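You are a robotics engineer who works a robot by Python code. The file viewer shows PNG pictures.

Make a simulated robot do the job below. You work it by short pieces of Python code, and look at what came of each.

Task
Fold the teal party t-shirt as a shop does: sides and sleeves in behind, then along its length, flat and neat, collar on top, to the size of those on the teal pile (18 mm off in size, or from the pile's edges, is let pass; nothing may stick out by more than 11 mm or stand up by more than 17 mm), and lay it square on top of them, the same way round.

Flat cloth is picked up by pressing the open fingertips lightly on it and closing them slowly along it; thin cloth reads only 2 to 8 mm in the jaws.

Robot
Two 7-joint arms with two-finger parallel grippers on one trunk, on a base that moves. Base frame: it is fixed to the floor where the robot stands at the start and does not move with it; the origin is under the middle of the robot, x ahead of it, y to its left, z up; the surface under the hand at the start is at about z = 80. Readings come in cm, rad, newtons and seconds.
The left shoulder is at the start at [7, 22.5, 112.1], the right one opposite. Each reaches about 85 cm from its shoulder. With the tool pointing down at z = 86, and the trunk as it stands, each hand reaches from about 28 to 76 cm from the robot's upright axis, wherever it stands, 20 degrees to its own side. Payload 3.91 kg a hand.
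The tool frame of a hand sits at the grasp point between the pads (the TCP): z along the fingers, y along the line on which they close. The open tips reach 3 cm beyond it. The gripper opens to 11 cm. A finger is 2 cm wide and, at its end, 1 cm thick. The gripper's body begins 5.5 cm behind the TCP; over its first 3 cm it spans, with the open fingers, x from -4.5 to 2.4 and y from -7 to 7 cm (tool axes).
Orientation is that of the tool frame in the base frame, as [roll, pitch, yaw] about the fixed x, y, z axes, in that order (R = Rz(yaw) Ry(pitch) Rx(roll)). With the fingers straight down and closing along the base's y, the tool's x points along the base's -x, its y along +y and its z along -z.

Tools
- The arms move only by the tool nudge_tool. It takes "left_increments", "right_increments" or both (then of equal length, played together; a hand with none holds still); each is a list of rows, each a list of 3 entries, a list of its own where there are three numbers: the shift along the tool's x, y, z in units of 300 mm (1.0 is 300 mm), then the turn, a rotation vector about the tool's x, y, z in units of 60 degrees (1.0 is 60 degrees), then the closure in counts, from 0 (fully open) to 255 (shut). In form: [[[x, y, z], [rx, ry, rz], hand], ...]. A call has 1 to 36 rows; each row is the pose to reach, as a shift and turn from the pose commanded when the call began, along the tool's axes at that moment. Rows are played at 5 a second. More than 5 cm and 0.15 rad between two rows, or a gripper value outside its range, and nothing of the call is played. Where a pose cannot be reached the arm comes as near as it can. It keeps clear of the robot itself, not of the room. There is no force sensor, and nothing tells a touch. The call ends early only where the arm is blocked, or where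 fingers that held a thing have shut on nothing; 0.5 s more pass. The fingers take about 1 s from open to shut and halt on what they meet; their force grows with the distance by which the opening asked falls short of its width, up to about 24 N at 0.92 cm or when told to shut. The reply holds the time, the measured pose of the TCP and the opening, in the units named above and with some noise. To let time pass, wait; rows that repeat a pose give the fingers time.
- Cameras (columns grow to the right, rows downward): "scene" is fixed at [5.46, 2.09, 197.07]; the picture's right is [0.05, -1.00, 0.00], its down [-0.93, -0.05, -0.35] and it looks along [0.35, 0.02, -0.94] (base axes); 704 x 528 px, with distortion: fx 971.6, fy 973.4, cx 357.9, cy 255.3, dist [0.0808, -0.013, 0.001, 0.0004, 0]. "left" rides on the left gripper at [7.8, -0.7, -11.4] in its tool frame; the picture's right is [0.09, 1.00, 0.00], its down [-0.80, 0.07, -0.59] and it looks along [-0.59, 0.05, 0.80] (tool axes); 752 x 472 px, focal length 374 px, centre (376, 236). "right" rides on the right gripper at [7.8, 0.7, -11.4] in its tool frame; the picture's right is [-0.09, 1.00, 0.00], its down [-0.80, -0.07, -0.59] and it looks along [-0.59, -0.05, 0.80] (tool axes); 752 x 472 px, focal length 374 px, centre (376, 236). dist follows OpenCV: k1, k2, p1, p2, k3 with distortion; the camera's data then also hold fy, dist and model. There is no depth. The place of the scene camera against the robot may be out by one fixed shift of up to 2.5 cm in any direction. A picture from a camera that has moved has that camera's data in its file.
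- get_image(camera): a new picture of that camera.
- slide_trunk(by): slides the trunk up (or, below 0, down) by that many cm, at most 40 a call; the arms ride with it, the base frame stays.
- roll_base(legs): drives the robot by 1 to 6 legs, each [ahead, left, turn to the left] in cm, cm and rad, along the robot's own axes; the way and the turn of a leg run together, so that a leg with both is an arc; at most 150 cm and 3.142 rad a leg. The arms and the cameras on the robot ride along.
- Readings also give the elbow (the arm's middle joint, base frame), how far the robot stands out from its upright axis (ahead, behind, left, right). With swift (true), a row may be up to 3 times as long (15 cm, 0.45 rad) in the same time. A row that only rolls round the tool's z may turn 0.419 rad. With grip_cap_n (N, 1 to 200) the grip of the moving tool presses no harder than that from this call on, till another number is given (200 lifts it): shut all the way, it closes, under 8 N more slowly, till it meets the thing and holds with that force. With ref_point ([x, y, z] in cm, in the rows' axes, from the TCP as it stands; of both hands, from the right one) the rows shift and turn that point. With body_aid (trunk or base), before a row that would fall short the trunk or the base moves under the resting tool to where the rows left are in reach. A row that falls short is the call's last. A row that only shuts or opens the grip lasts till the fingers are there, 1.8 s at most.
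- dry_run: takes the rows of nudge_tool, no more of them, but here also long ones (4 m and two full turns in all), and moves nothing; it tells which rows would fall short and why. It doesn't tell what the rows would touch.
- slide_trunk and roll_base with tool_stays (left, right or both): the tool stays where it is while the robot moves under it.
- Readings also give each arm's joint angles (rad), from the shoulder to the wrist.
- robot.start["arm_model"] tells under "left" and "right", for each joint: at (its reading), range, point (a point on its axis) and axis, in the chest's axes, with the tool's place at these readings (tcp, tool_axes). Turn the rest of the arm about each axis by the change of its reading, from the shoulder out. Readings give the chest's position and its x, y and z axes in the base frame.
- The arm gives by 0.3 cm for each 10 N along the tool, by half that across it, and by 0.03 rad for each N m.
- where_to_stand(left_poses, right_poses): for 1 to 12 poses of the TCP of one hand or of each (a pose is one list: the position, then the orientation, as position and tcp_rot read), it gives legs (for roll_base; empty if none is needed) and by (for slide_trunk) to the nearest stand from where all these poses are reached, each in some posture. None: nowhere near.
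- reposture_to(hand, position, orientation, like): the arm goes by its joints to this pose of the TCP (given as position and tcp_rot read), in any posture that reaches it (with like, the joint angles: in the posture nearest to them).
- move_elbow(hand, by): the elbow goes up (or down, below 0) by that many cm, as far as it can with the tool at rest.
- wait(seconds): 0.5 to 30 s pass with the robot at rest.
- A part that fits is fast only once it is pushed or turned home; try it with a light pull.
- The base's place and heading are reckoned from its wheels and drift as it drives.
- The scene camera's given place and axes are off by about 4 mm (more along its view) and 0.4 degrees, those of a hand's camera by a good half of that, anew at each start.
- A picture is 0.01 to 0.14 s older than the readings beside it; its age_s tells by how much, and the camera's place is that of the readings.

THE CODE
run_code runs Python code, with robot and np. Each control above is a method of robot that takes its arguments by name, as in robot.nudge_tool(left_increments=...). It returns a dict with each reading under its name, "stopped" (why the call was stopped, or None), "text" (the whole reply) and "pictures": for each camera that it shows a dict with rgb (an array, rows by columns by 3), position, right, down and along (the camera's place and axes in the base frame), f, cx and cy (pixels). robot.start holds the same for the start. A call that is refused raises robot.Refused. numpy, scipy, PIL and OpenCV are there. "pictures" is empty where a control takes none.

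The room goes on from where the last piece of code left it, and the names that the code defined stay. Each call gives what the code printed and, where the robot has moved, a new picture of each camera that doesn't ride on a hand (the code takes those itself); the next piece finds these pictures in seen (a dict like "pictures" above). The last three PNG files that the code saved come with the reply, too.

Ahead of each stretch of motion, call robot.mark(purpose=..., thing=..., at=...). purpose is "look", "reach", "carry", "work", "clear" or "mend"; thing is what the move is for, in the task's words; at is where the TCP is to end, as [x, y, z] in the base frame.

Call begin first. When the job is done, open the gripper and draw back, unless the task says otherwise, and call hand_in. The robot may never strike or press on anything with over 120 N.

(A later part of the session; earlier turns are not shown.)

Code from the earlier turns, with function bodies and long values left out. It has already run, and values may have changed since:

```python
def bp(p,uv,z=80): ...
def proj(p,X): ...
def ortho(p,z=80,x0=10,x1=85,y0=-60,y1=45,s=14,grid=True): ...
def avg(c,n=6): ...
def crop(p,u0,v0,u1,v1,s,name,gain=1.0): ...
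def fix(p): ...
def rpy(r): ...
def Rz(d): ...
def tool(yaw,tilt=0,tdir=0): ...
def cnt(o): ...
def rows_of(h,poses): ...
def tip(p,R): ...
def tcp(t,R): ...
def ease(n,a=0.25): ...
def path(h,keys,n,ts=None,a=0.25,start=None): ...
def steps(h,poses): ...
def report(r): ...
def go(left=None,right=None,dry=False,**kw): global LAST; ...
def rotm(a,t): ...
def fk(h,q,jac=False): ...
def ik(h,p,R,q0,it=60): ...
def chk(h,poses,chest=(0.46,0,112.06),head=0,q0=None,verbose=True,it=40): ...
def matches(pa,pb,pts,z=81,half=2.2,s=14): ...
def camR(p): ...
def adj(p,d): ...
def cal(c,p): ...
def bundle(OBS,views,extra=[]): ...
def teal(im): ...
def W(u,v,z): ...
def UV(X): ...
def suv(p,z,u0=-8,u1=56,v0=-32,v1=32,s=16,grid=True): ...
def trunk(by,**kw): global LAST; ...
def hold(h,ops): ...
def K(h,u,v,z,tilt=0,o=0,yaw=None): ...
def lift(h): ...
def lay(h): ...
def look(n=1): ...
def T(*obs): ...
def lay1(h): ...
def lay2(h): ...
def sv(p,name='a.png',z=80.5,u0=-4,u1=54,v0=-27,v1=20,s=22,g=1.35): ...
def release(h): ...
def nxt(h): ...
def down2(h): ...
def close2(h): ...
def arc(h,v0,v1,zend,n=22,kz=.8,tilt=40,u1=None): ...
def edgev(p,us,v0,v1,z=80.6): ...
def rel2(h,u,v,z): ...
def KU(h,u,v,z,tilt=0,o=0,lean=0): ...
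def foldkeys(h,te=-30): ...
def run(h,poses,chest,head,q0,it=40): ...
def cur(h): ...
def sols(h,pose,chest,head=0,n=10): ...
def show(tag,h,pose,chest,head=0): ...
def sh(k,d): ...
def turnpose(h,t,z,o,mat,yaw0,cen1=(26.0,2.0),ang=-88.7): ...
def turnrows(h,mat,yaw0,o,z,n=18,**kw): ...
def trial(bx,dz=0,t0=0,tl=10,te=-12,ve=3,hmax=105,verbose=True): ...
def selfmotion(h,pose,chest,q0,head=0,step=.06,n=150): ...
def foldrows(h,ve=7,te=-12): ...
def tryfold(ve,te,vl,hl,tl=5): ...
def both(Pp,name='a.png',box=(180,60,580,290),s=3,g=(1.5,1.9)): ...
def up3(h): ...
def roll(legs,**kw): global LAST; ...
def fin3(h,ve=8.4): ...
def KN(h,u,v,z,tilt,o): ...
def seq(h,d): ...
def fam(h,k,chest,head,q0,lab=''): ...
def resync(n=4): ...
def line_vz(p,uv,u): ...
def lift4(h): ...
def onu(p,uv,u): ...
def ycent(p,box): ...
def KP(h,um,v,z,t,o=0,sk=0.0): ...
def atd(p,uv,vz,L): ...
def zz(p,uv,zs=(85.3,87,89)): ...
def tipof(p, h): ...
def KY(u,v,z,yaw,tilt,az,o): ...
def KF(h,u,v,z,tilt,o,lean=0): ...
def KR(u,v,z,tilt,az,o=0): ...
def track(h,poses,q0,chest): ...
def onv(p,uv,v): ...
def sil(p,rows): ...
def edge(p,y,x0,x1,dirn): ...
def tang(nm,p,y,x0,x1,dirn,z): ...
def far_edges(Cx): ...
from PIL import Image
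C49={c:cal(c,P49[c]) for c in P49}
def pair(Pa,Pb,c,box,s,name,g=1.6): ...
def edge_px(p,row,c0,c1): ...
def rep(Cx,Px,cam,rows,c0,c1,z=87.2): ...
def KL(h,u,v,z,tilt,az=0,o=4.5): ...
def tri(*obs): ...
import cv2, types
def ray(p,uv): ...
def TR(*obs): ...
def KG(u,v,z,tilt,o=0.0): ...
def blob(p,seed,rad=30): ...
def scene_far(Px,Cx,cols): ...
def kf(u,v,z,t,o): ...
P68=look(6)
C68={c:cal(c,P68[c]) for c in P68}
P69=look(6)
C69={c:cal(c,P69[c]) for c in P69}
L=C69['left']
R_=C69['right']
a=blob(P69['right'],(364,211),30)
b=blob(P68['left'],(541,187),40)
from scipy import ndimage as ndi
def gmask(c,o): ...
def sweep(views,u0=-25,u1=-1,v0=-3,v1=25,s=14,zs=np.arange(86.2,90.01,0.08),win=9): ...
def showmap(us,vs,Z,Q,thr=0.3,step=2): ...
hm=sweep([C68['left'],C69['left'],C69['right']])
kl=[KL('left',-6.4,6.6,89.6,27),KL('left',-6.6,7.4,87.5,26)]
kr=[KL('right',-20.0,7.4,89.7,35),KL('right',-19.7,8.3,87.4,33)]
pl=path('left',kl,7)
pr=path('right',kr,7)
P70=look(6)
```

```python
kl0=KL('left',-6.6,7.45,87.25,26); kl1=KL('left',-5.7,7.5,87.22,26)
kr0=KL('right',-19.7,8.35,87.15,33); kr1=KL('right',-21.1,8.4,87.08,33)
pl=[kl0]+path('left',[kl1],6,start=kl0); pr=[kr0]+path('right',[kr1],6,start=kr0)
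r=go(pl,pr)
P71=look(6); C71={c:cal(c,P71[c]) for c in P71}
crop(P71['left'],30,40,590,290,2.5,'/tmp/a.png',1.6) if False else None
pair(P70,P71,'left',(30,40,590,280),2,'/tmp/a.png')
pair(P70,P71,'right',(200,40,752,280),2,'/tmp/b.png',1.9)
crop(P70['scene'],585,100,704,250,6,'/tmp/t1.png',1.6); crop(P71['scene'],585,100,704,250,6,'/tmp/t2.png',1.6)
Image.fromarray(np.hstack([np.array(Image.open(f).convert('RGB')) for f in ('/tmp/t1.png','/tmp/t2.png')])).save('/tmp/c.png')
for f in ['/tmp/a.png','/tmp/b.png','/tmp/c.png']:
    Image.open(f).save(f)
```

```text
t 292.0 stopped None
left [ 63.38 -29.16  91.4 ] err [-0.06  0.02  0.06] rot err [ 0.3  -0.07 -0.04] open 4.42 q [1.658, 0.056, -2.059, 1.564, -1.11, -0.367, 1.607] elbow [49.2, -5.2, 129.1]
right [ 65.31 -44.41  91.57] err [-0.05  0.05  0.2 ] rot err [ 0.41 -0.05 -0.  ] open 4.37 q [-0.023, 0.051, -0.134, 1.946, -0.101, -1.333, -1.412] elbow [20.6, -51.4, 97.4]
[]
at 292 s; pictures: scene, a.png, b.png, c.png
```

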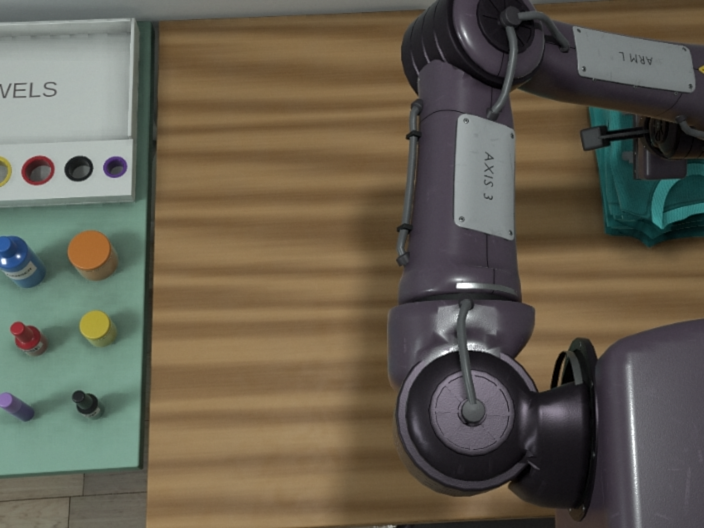

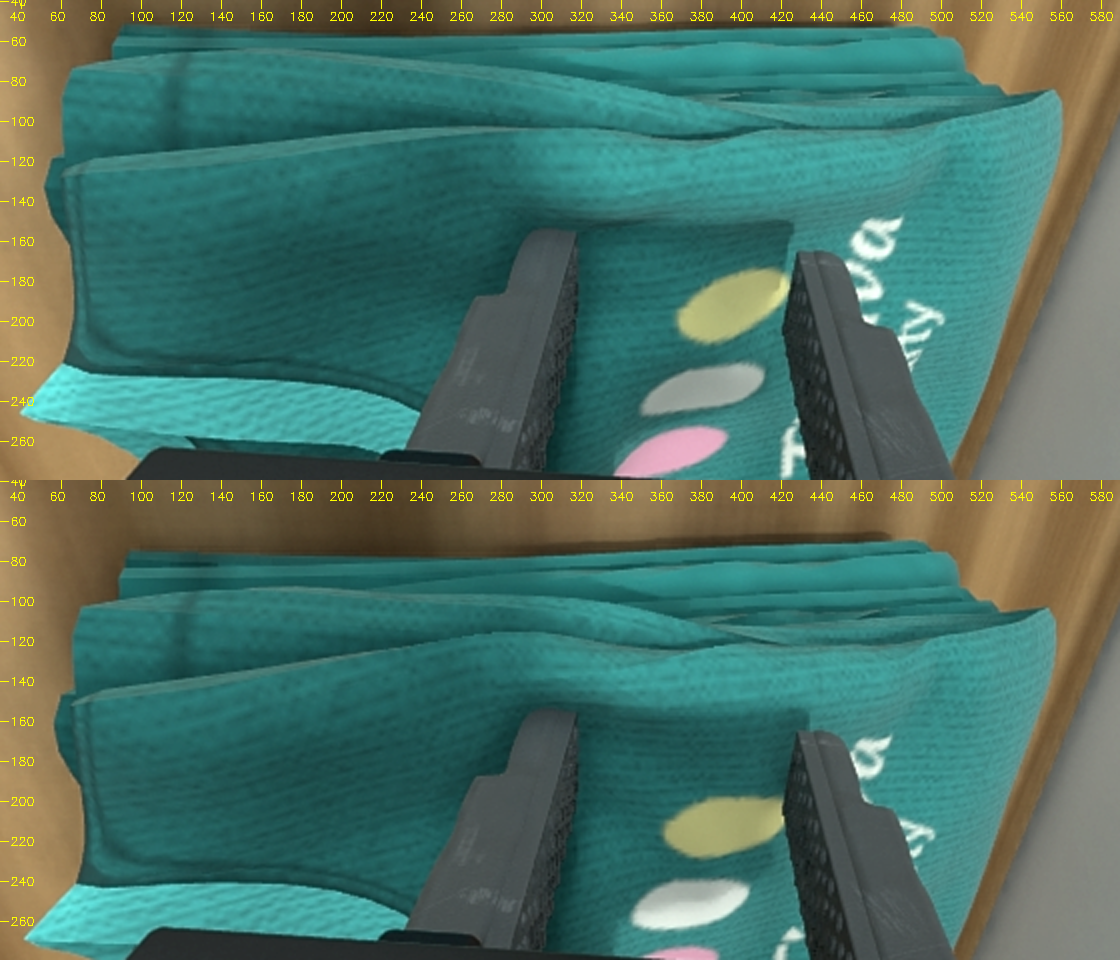

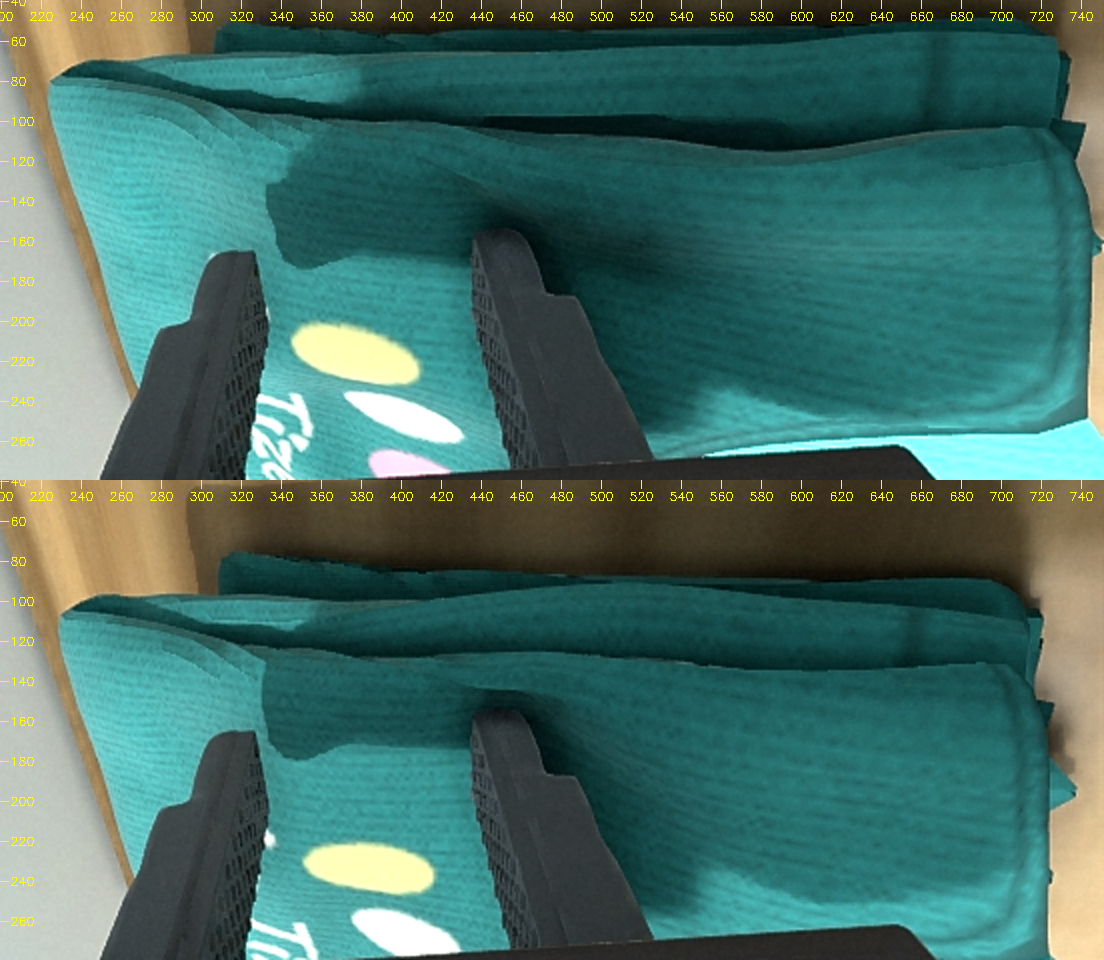

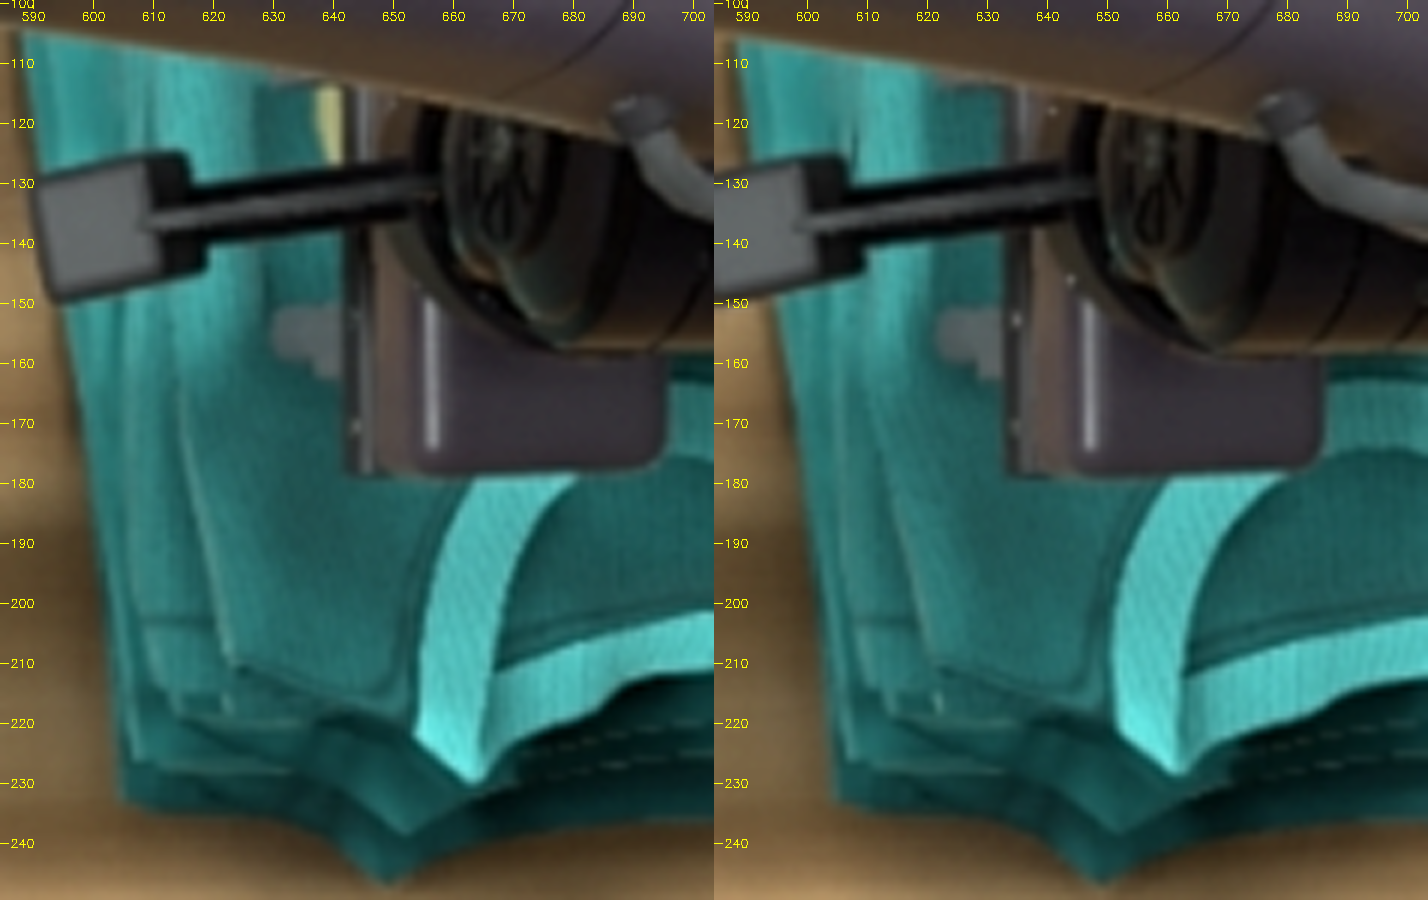

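```python
L=C71['left'];R_=C71['right']
print('L lower',[zz(L,uv,(86.5,))[0].tolist()[:2] for uv in [(70,103),(125,95),(180,93),(240,96),(300,98),(350,105),(400,112),(480,107)]])
print('L upper',[zz(L,uv,(87.4,))[0].tolist()[:2] for uv in [(68,149),(130,140),(200,128),(280,115),(350,123),(420,122),(480,121),(553,104)]])
print('R lower',[zz(R_,uv,(86.4,))[0].tolist()[:2] for uv in [(712,110),(660,103),(600,97),(510,91),(430,96),(370,100),(300,97),(250,97)]])
print('R upper',[zz(R_,uv,(87.4,))[0].tolist()[:2] for uv in [(700,131),(620,135),(550,131),(460,125),(400,128),(330,122),(280,110),(232,108)]])
```

```text
L lower [[-2.4, 0.5], [-2.2, 2.0], [-2.2, 3.7], [-2.4, 5.6], [-2.6, 7.9], [-3.0, 10.1], [-3.5, 12.6], [-3.6, 17.4]]
L upper [[-3.5, 0.2], [-3.4, 1.9], [-3.2, 4.0], [-2.9, 6.9], [-3.5, 9.7], [-3.7, 13.2], [-3.9, 16.8], [-3.4, 21.7]]
R lower [[-24.1, 1.0], [-24.2, 2.3], [-24.2, 4.0], [-24.2, 6.9], [-23.8, 10.2], [-23.3, 13.3], [-23.1, 17.9], [-22.7, 22.0]]
R upper [[-23.8, 1.2], [-23.4, 3.1], [-23.3, 5.1], [-23.1, 8.4], [-22.6, 11.2], [-22.4, 15.1], [-22.7, 18.5], [-22.4, 22.6]]
at 292 s; pictures: none, as the robot has not moved
```

```python
kl=[KL('left',-5.3,7.2,89.8,22),K('left',-1.0,4.6,90.3,6,3.2),K('left',-0.3,3.9,85.7,0,3.2)]
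kr=[KL('right',-21.5,8.3,89.7,35),KL('right',-25.6,7.5,89.6,39),KL('right',-26.1,7.2,85.35,40)]
pl=path('left',kl,12); pr=path('right',kr,12)
for h,pp in (('left',pl),('right',pr)):
    for p_ in pp:
        pts=[p_[0]+p_[1].apply([-1,s*(p_[2]/2+1),3]) for s in (-1,1)]
        lo=min(pts,key=lambda x:x[2]); print(h,np.round(UV(lo),2),round(lo[2],2))
r=go(pl+[K('left',-2.1,3.9,85.7,0,3.2),K('left',-2.1,3.9,85.7,0,3.2)],pr+[KL('right',-24.25,7.2,85.35,40),KL('right',-24.25,2.4,85.35,42)],dry=True)
```

```text
left [[-6.65  7.45]] 87.79
left [[-6.5   7.33]] 89.11
left [[-6.17  7.12]] 89.84
left [[-5.47  6.41]] 89.96
left [[-4.53  5.22]] 90.04
left [[-3.52  3.88]] 90.08
left [[-2.62  2.71]] 90.08
left [[-2.02  2.03]] 90.03
left [[-1.67  1.69]] 89.2
left [[-1.43  1.44]] 87.51
left [[-1.33  1.33]] 86.24
left [[-1.3  1.3]] 85.7
right [[-20.11   8.4 ]] 87.48
right [[-20.16   8.39]] 88.41
right [[-20.35   8.34]] 89.49
right [[-20.78   8.24]] 89.69
right [[-22.05   8.  ]] 89.67
right [[-23.59   7.7 ]] 89.64
right [[-24.56   7.51]] 89.6
right [[-24.8    7.39]] 89.23
right [[-24.98   7.29]] 88.15
right [[-25.07   7.23]] 86.77
right [[-25.1    7.21]] 85.78
right [[-25.1   7.2]] 85.35
left max step [1.8  0.05]
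right max step [4.95 0.04]
every row is in reach
at 292 s; pictures: scene
```

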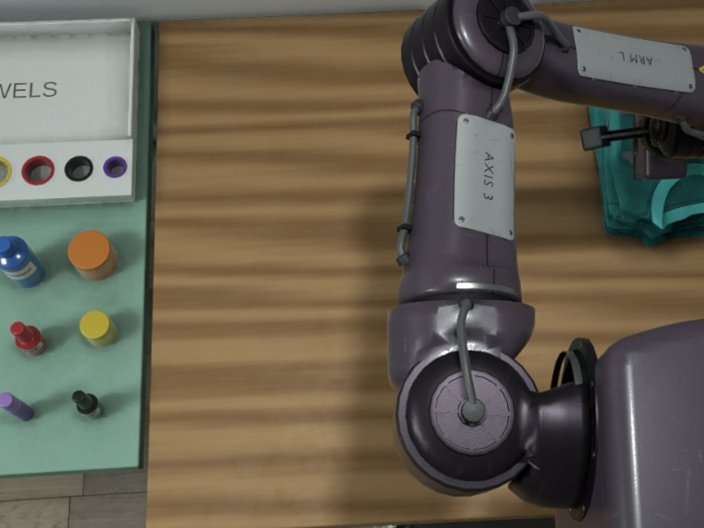

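```python
robot.mark(purpose="work",thing="teal party t-shirt (pat the side folds in flush with the pile)",at=[float(x) for x in K('left',-2.1,3.9,85.7,0,3.2)[0]])
kl1=K('left',-1.55,3.9,85.7,0,3.2); kr1=KL('right',-24.85,7.2,85.35,40)
r=go(pl+path('left',[kl1],4,start=pl[-1]),pr+path('right',[kr1],4,start=pr[-1]))
P72=look(6); C72={c:cal(c,P72[c]) for c in P72}
crop(P72['left'],180,60,600,290,3,'/tmp/a.png',1.6)
crop(P72['right'],220,60,660,290,3,'/tmp/b.png',2.0)
crop(P72['scene'],575,20,704,250,5,'/tmp/c.png',1.5)
```

```text
t 295.5 stopped None
left [ 57.75 -25.47  88.78] err [-0.1   0.1   0.08] rot err [ 0.4   0.06 -0.09] open 3.17 q [1.597, 0.199, -2.011, 1.543, -1.143, 0.033, 1.442] elbow [48.9, -1.0, 127.3]
right [ 63.98 -48.28  89.89] err [-0.03  0.09  0.15] rot err [0.39 0.13 0.17] open 4.39 q [-0.168, -0.056, 0.045, 1.995, -0.159, -1.127, -1.573] elbow [16.2, -48.6, 97.6]
[]
at 296 s; pictures: scene, a.png, b.png, c.png
```

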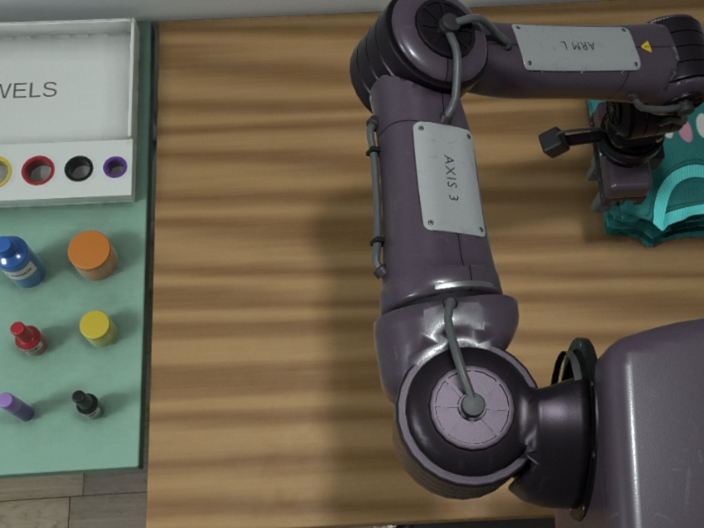

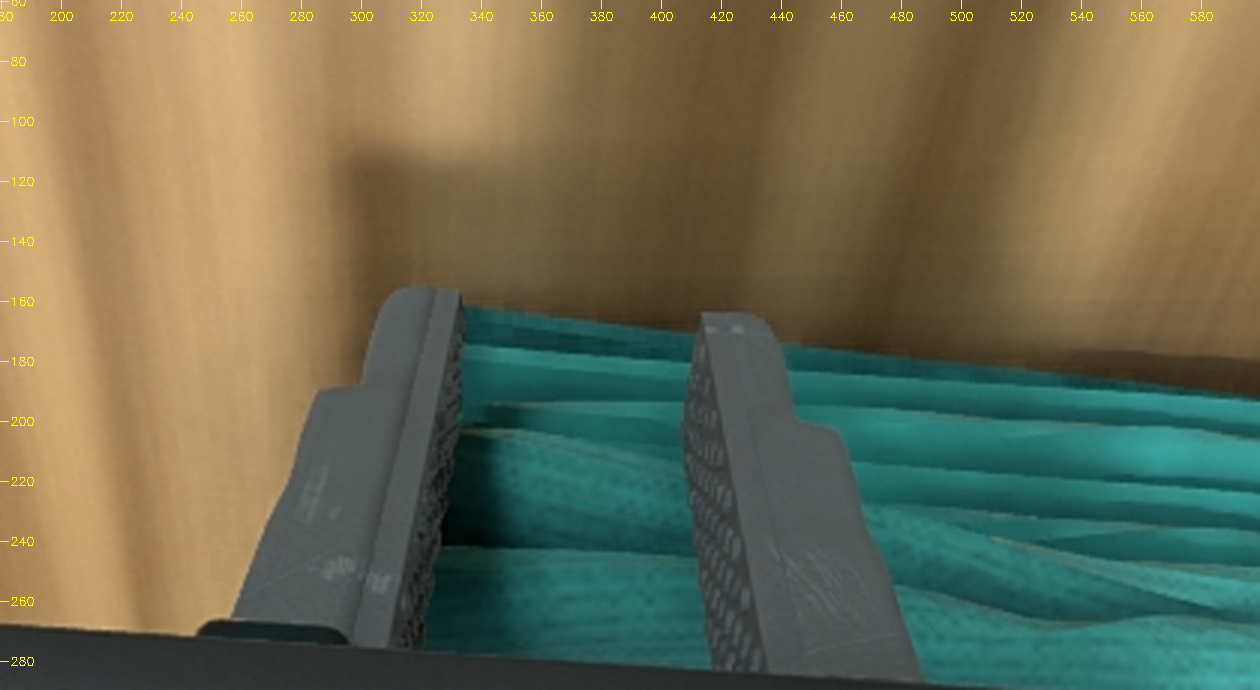

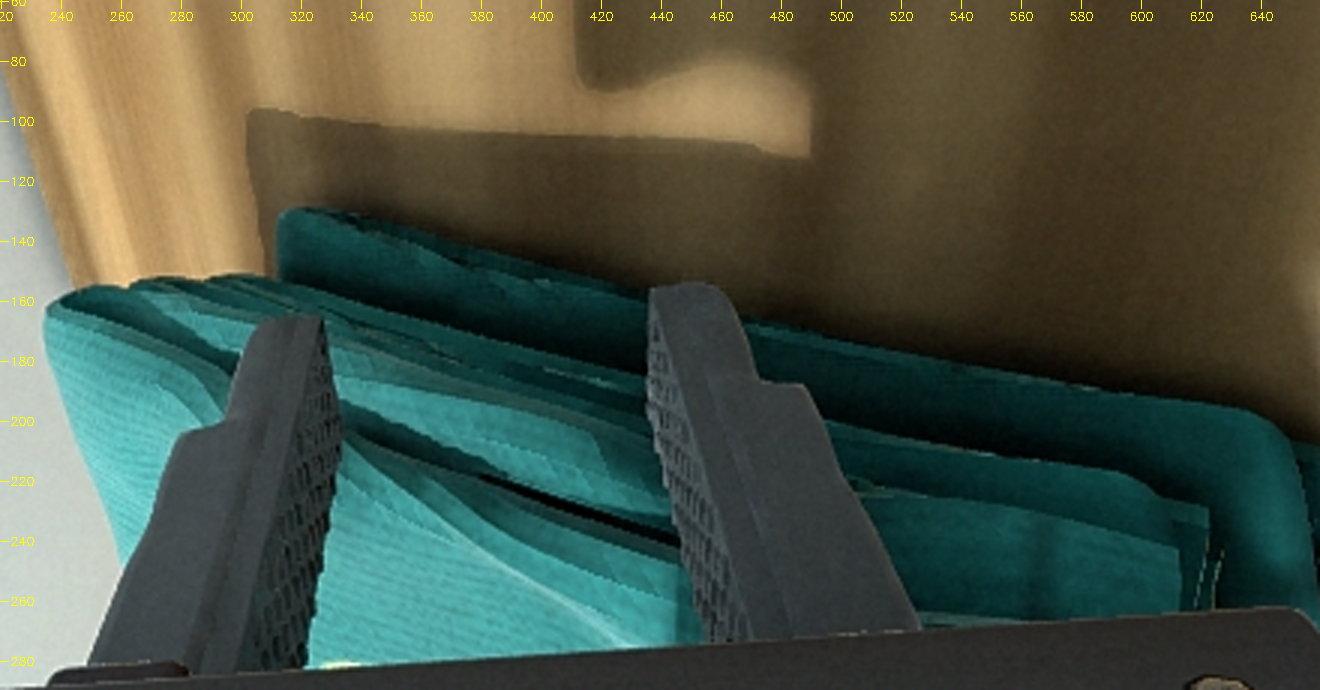

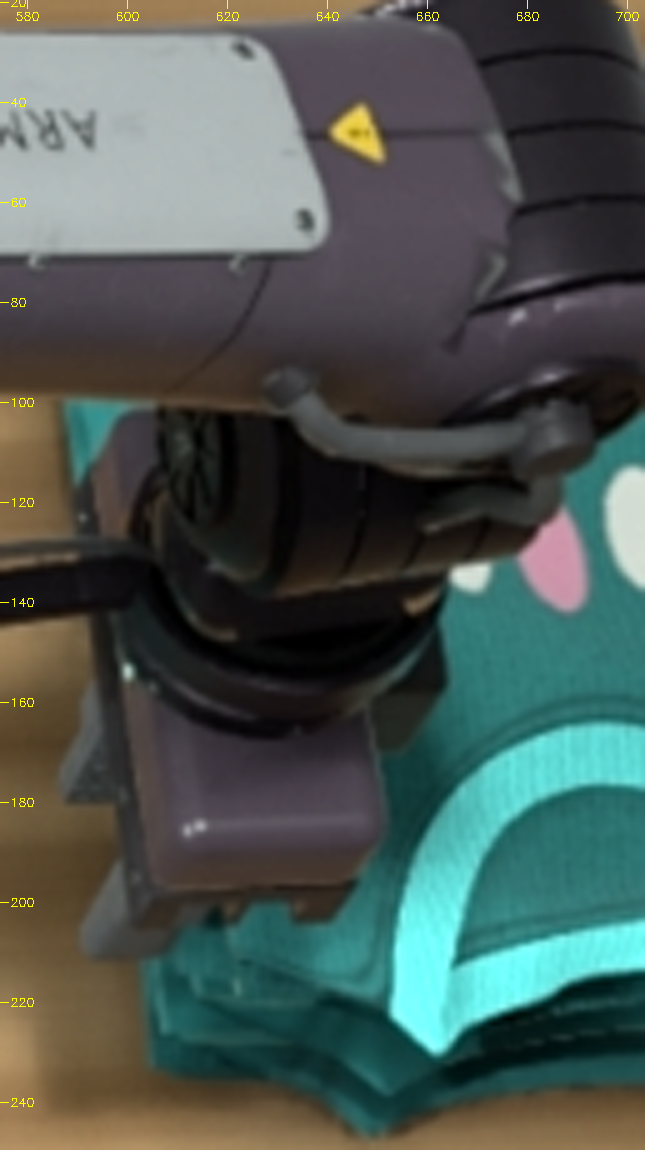

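```python
r=go(path('left',[K('left',-1.9,3.9,85.7,0,3.2)],2),path('right',[KL('right',-24.5,7.2,85.35,40)],2))
P73=look(6); C73={c:cal(c,P73[c]) for c in P73}
crop(P73['left'],180,60,600,290,3,'/tmp/a.png',1.6)
crop(P73['right'],220,60,660,290,3,'/tmp/b.png',2.0)
crop(P73['scene'],590,150,704,250,8,'/tmp/c.png',1.7)
```

```text
t 296.3 stopped None
left [ 57.77 -25.89  88.78] err [-0.11  0.03  0.08] rot err [ 0.4   0.06 -0.09] open 3.17 q [1.593, 0.187, -2.007, 1.534, -1.145, 0.035, 1.445] elbow [49.0, -1.4, 127.3]
right [ 63.97 -47.99  89.9 ] err [-0.    0.03  0.16] rot err [0.39 0.13 0.17] open 4.39 q [-0.169, -0.045, 0.026, 1.995, -0.14, -1.127, -1.569] elbow [16.2, -48.9, 97.5]
[]
at 296 s; pictures: scene, a.png, b.png, c.png
```

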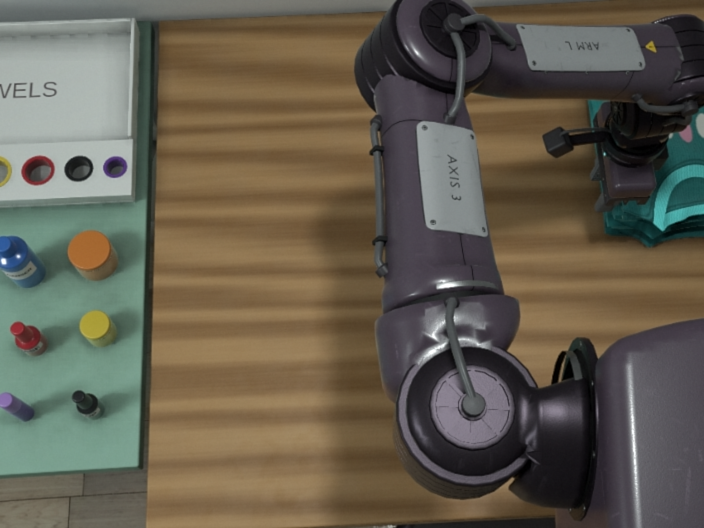

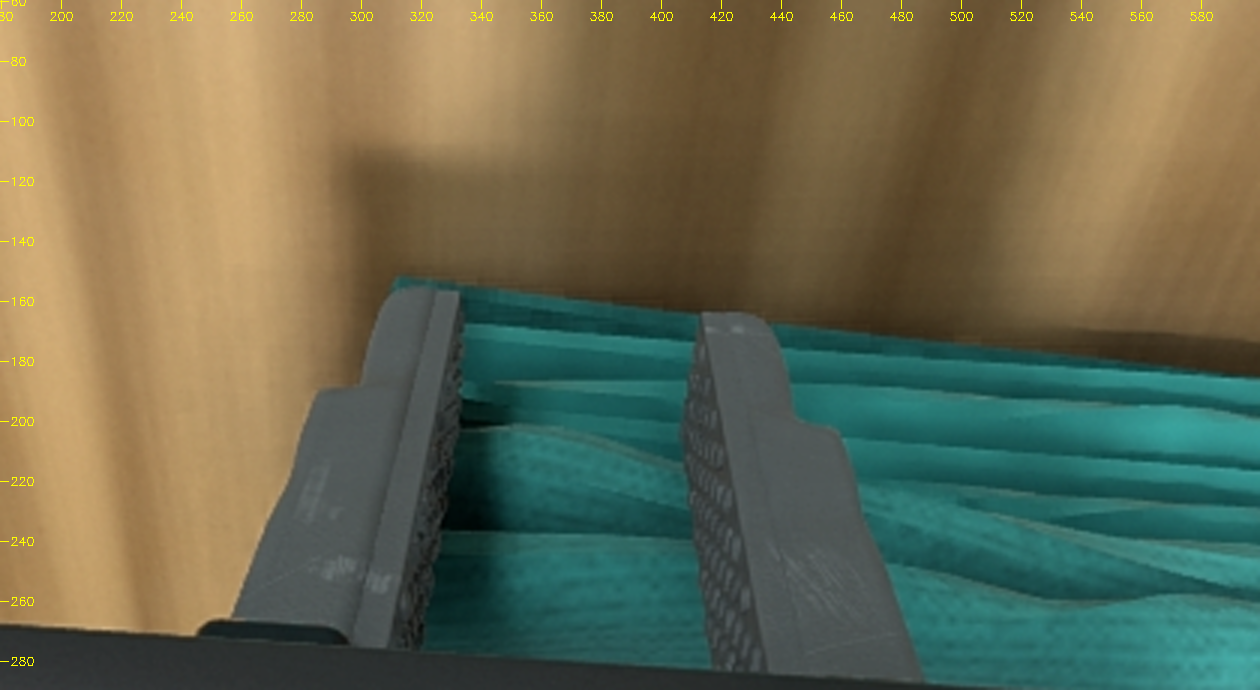

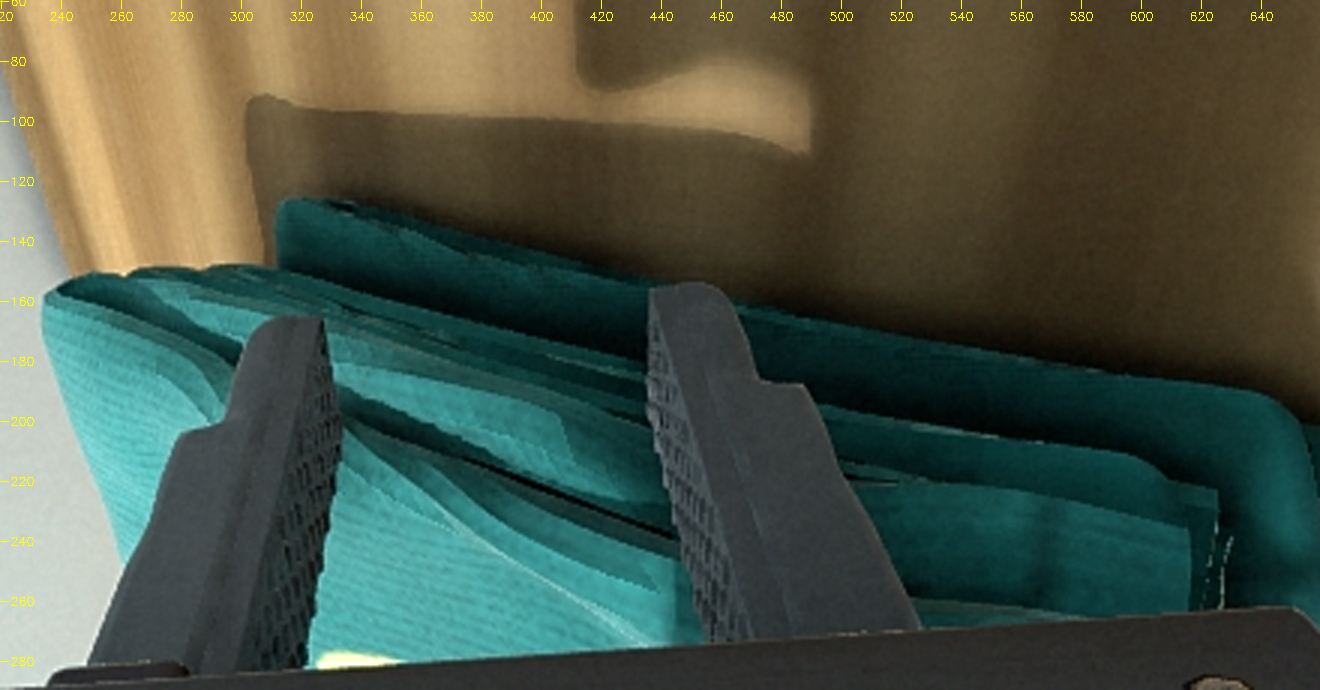

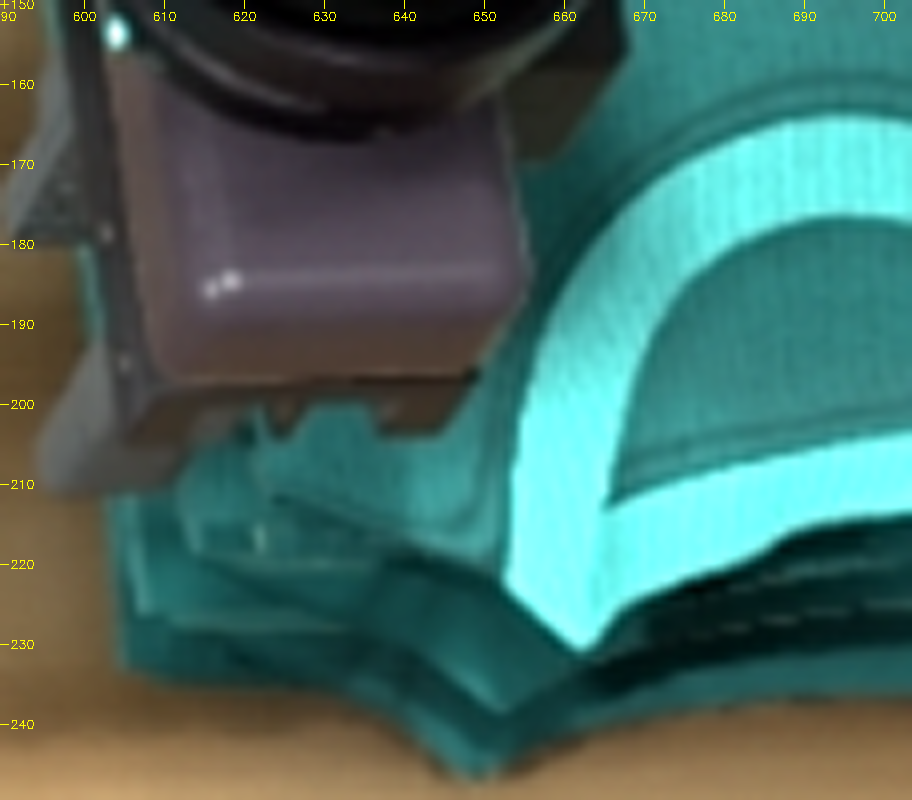

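```python
r=go(path('left',[K('left',-2.28,3.9,85.75,0,3.2)],2),path('right',[KL('right',-24.15,7.2,85.4,40)],2))
P74=look(6); C74={c:cal(c,P74[c]) for c in P74}
crop(P74['left'],180,60,600,290,3,'/tmp/a.png',1.6)
crop(P74['right'],220,60,660,290,3,'/tmp/b.png',2.0)
crop(P74['scene'],590,150,704,250,8,'/tmp/c.png',1.7)
```

```text
t 297.1 stopped None
left [ 57.83 -26.11  88.83] err [-0.09  0.18  0.08] rot err [ 0.62  0.15 -0.21] open 3.17 q [1.593, 0.176, -2.005, 1.522, -1.152, 0.038, 1.445] elbow [49.0, -1.7, 127.3]
right [ 63.97 -47.75  89.97] err [ 0.03 -0.08  0.18] rot err [ 0.17 -0.01  0.17] open 4.37 q [-0.171, -0.033, 0.009, 1.997, -0.122, -1.127, -1.567] elbow [16.2, -49.3, 97.5]
[]
at 298 s; pictures: scene, a.png, b.png, c.png
```

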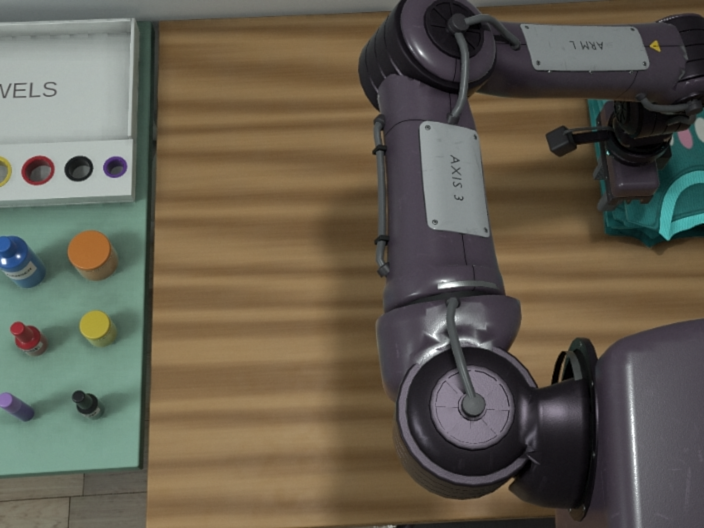

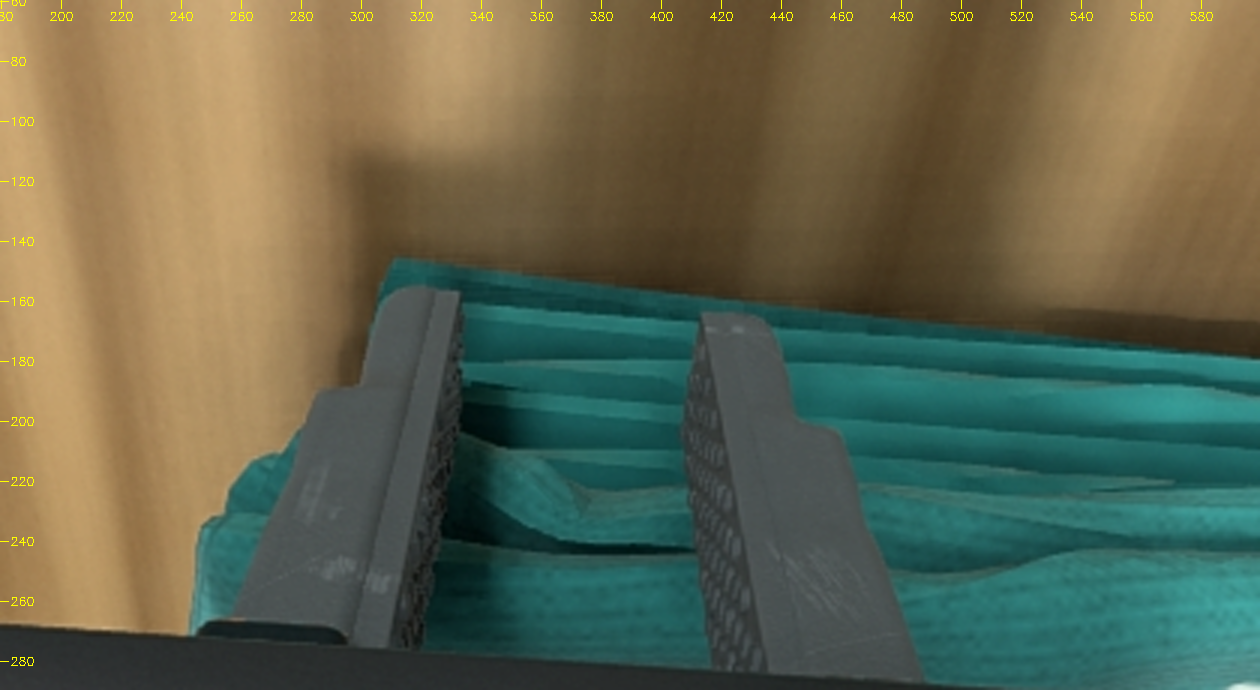

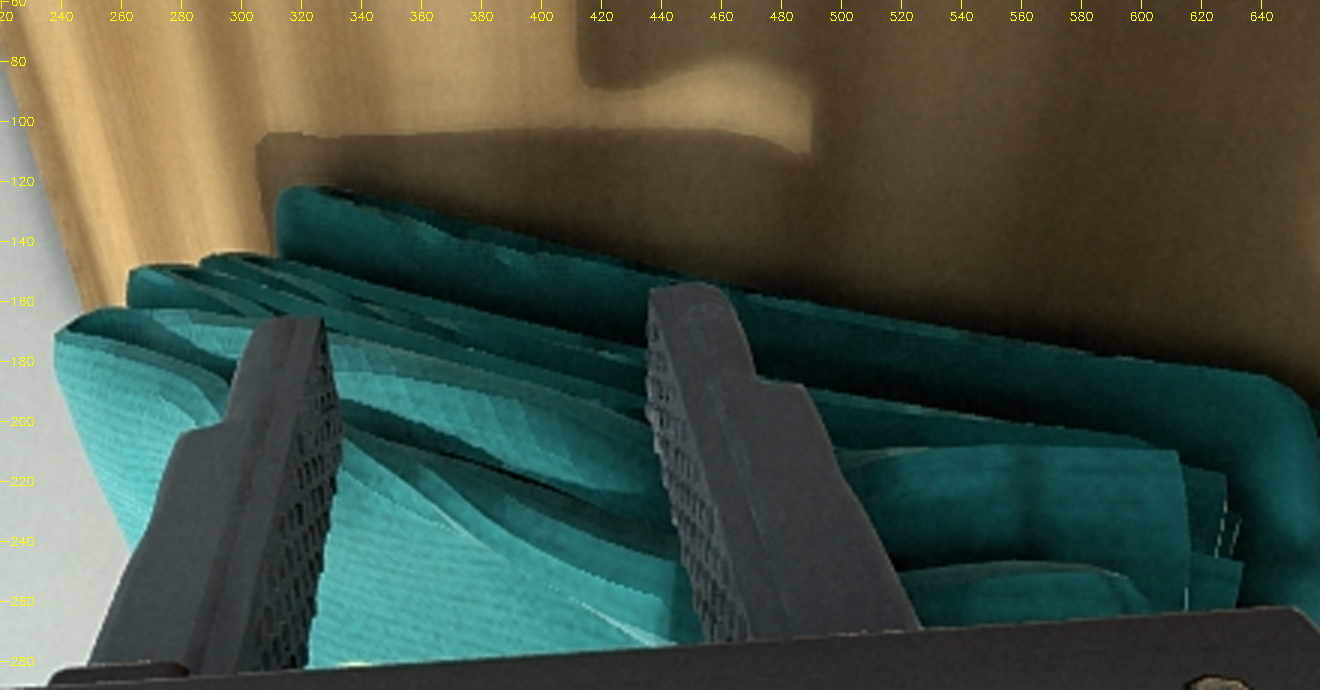

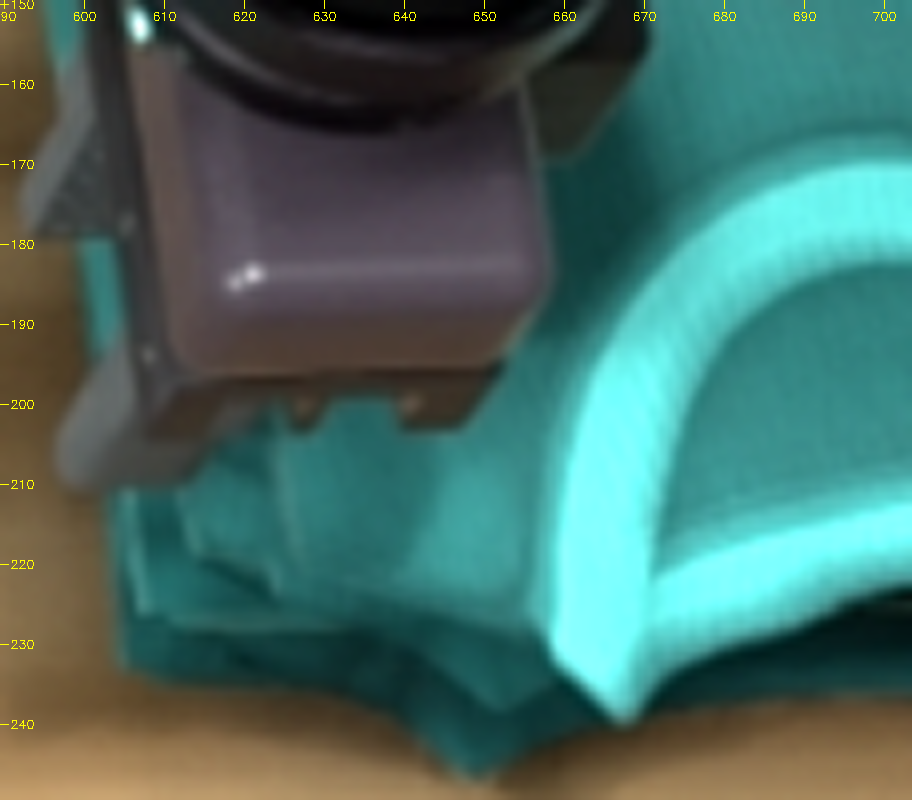

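```python
robot.mark(purpose="clear",thing="teal party t-shirt (fingers off its sides)",at=[float(x) for x in K('left',-0.3,3.9,85.9,0,3.2)[0]])
r=go([K('left',-0.8,3.9,85.8,0,3.2),K('left',-0.3,3.9,85.9,0,3.2)],[KL('right',-25.6,7.2,85.45,40),KL('right',-26.1,7.2,85.55,40)])
P75=look(6); C75={c:cal(c,P75[c]) for c in P75}
crop(P75['scene'],575,20,704,270,5,'/tmp/a.png',1.5)
Image.fromarray(np.vstack([np.clip(P75[c]['rgb']*1.5,0,255).astype(np.uint8) for c in ('left','right')])).save('/tmp/b.png')
```

```text
t 299.2 stopped None
left [ 57.68 -24.27  89.  ] err [-0.04  0.05  0.1 ] rot err [ 0.4   0.02 -0.09] open 3.17 q [1.602, 0.239, -2.009, 1.576, -1.145, 0.023, 1.431] elbow [48.8, 0.2, 127.5]
right [ 64.05 -49.54  90.08] err [-0.08  0.07  0.14] rot err [0.39 0.13 0.29] open 4.39 q [-0.159, -0.087, 0.11, 1.995, -0.23, -1.136, -1.574] elbow [16.5, -47.8, 97.6]
[]
at 299 s; pictures: scene, h.png, a.png, b.png
```

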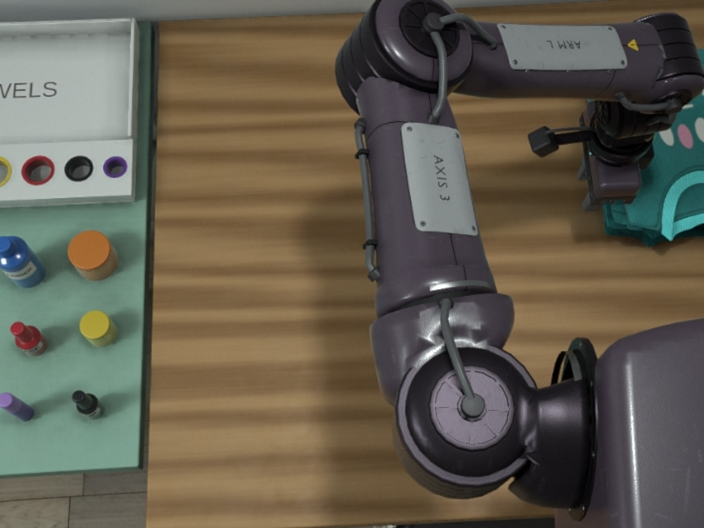

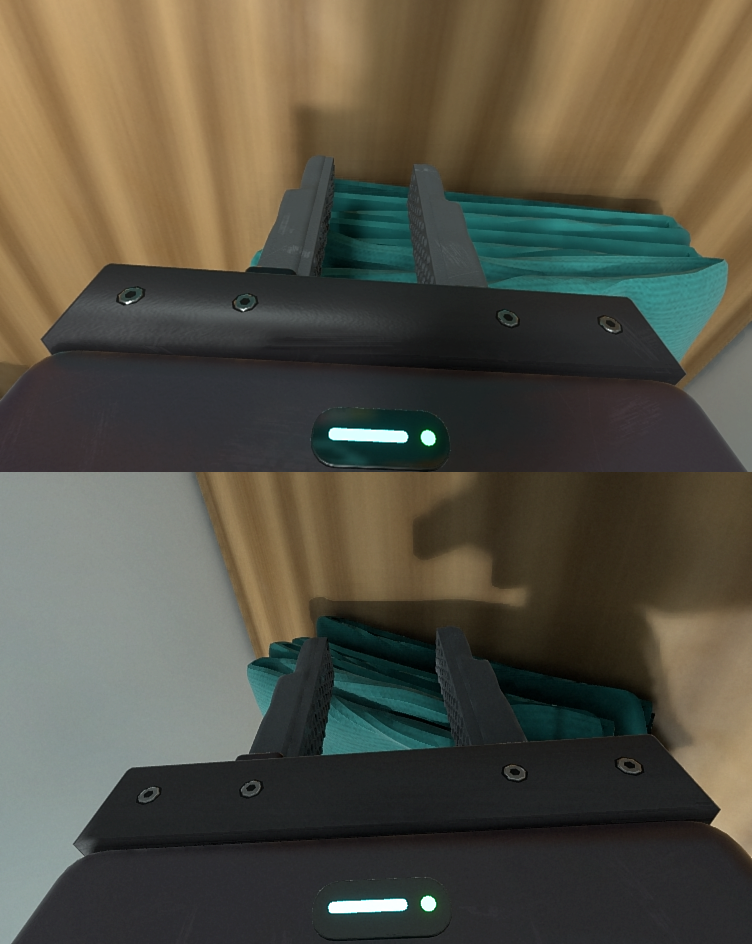

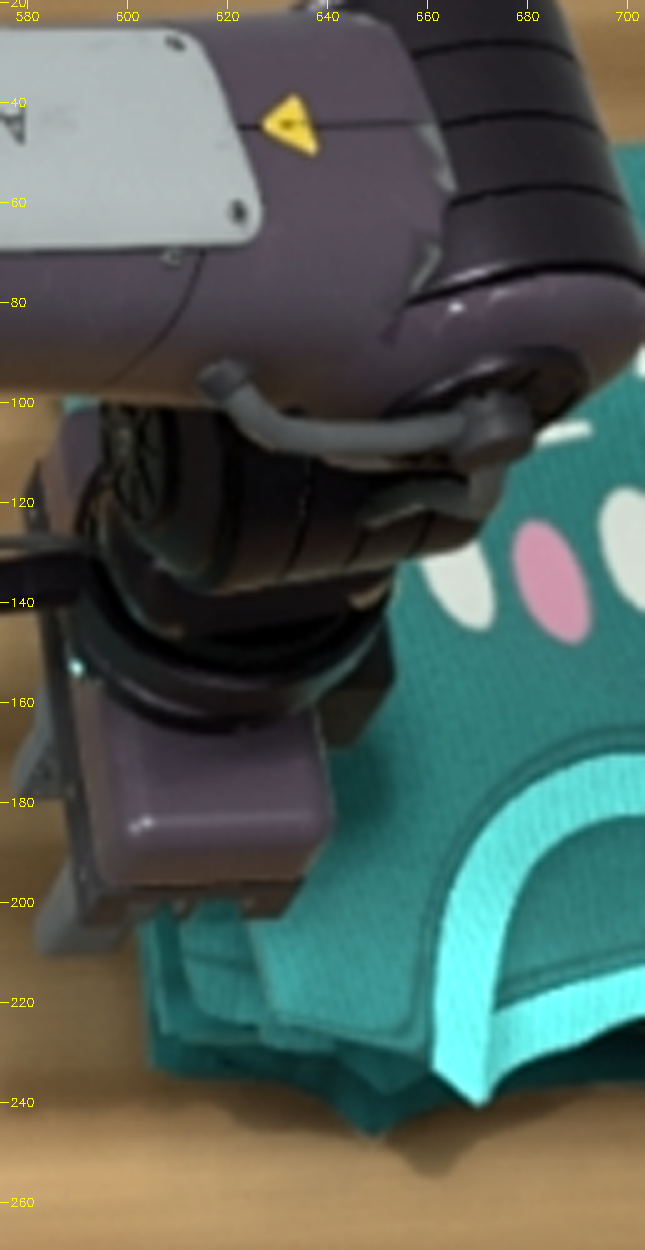

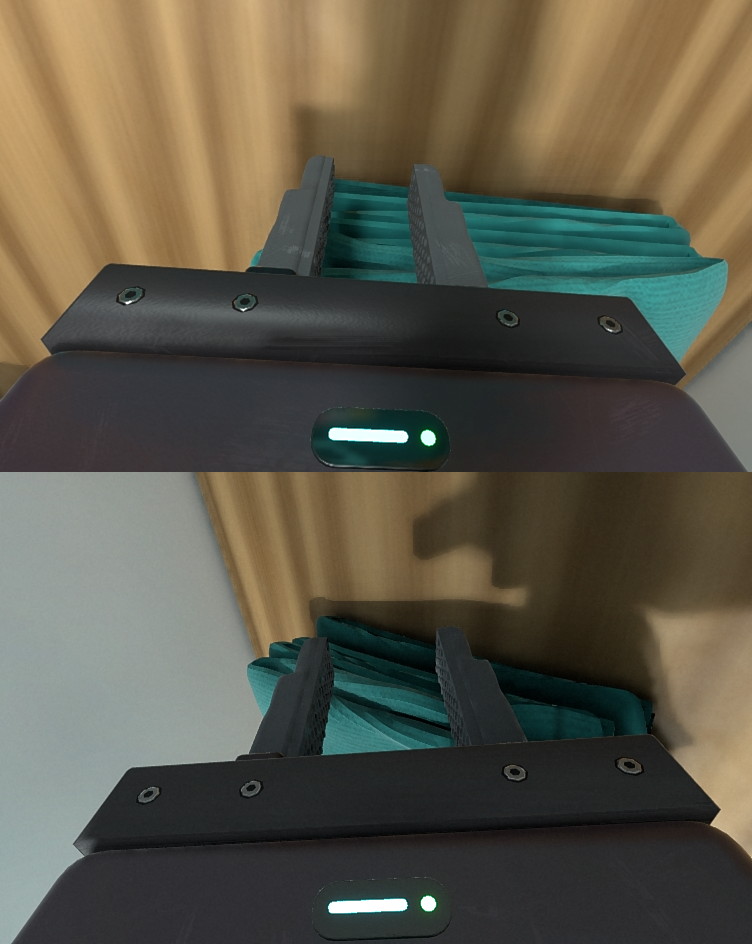

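```python
kl=[K('left',-0.4,4.2,90.5,3,3.6),K('left',-3.2,10.5,95.5,10,4.5)]
kr=[KL('right',-26.0,7.3,90.2,39),K('right',-23.0,13.5,95.5,32,4.5)]
pl=path('left',kl,9); pr=path('right',kr,9)
r=go(pl,pr,dry=True)
robot.mark(purpose="look",thing="teal party t-shirt (how it lies after it crept)",at=[float(x) for x in kl[-1][0]])
r=go(pl,pr)
P76=look(6); C76={c:cal(c,P76[c]) for c in P76}
crop(P76['left'],130,40,620,290,3,'/tmp/a.png',1.6)
crop(P76['right'],200,40,690,290,3,'/tmp/b.png',1.9)
crop(P76['scene'],575,20,704,270,5,'/tmp/c.png',1.5)
```

```text
left max step [2.11 0.03]
right max step [1.73 0.03]
every row is in reach
t 301.4 stopped None
left [ 63.99 -26.62  98.52] err [-0.07 -0.02  0.07] rot err [ 0.49  0.28 -0.09] open 4.37 q [1.773, 0.173, -1.929, 1.51, -1.244, 0.044, 1.433] elbow [48.6, -1.8, 132.8]
right [ 67.84 -46.11  98.18] err [-0.11  0.    0.14] rot err [ 0.42 -0.14 -0.  ] open 4.39 q [0.138, -0.049, -0.016, 1.96, -0.201, -1.536, -1.456] elbow [25.4, -48.7, 98.1]
[]
at 301 s; pictures: scene, a.png, b.png, c.png
```

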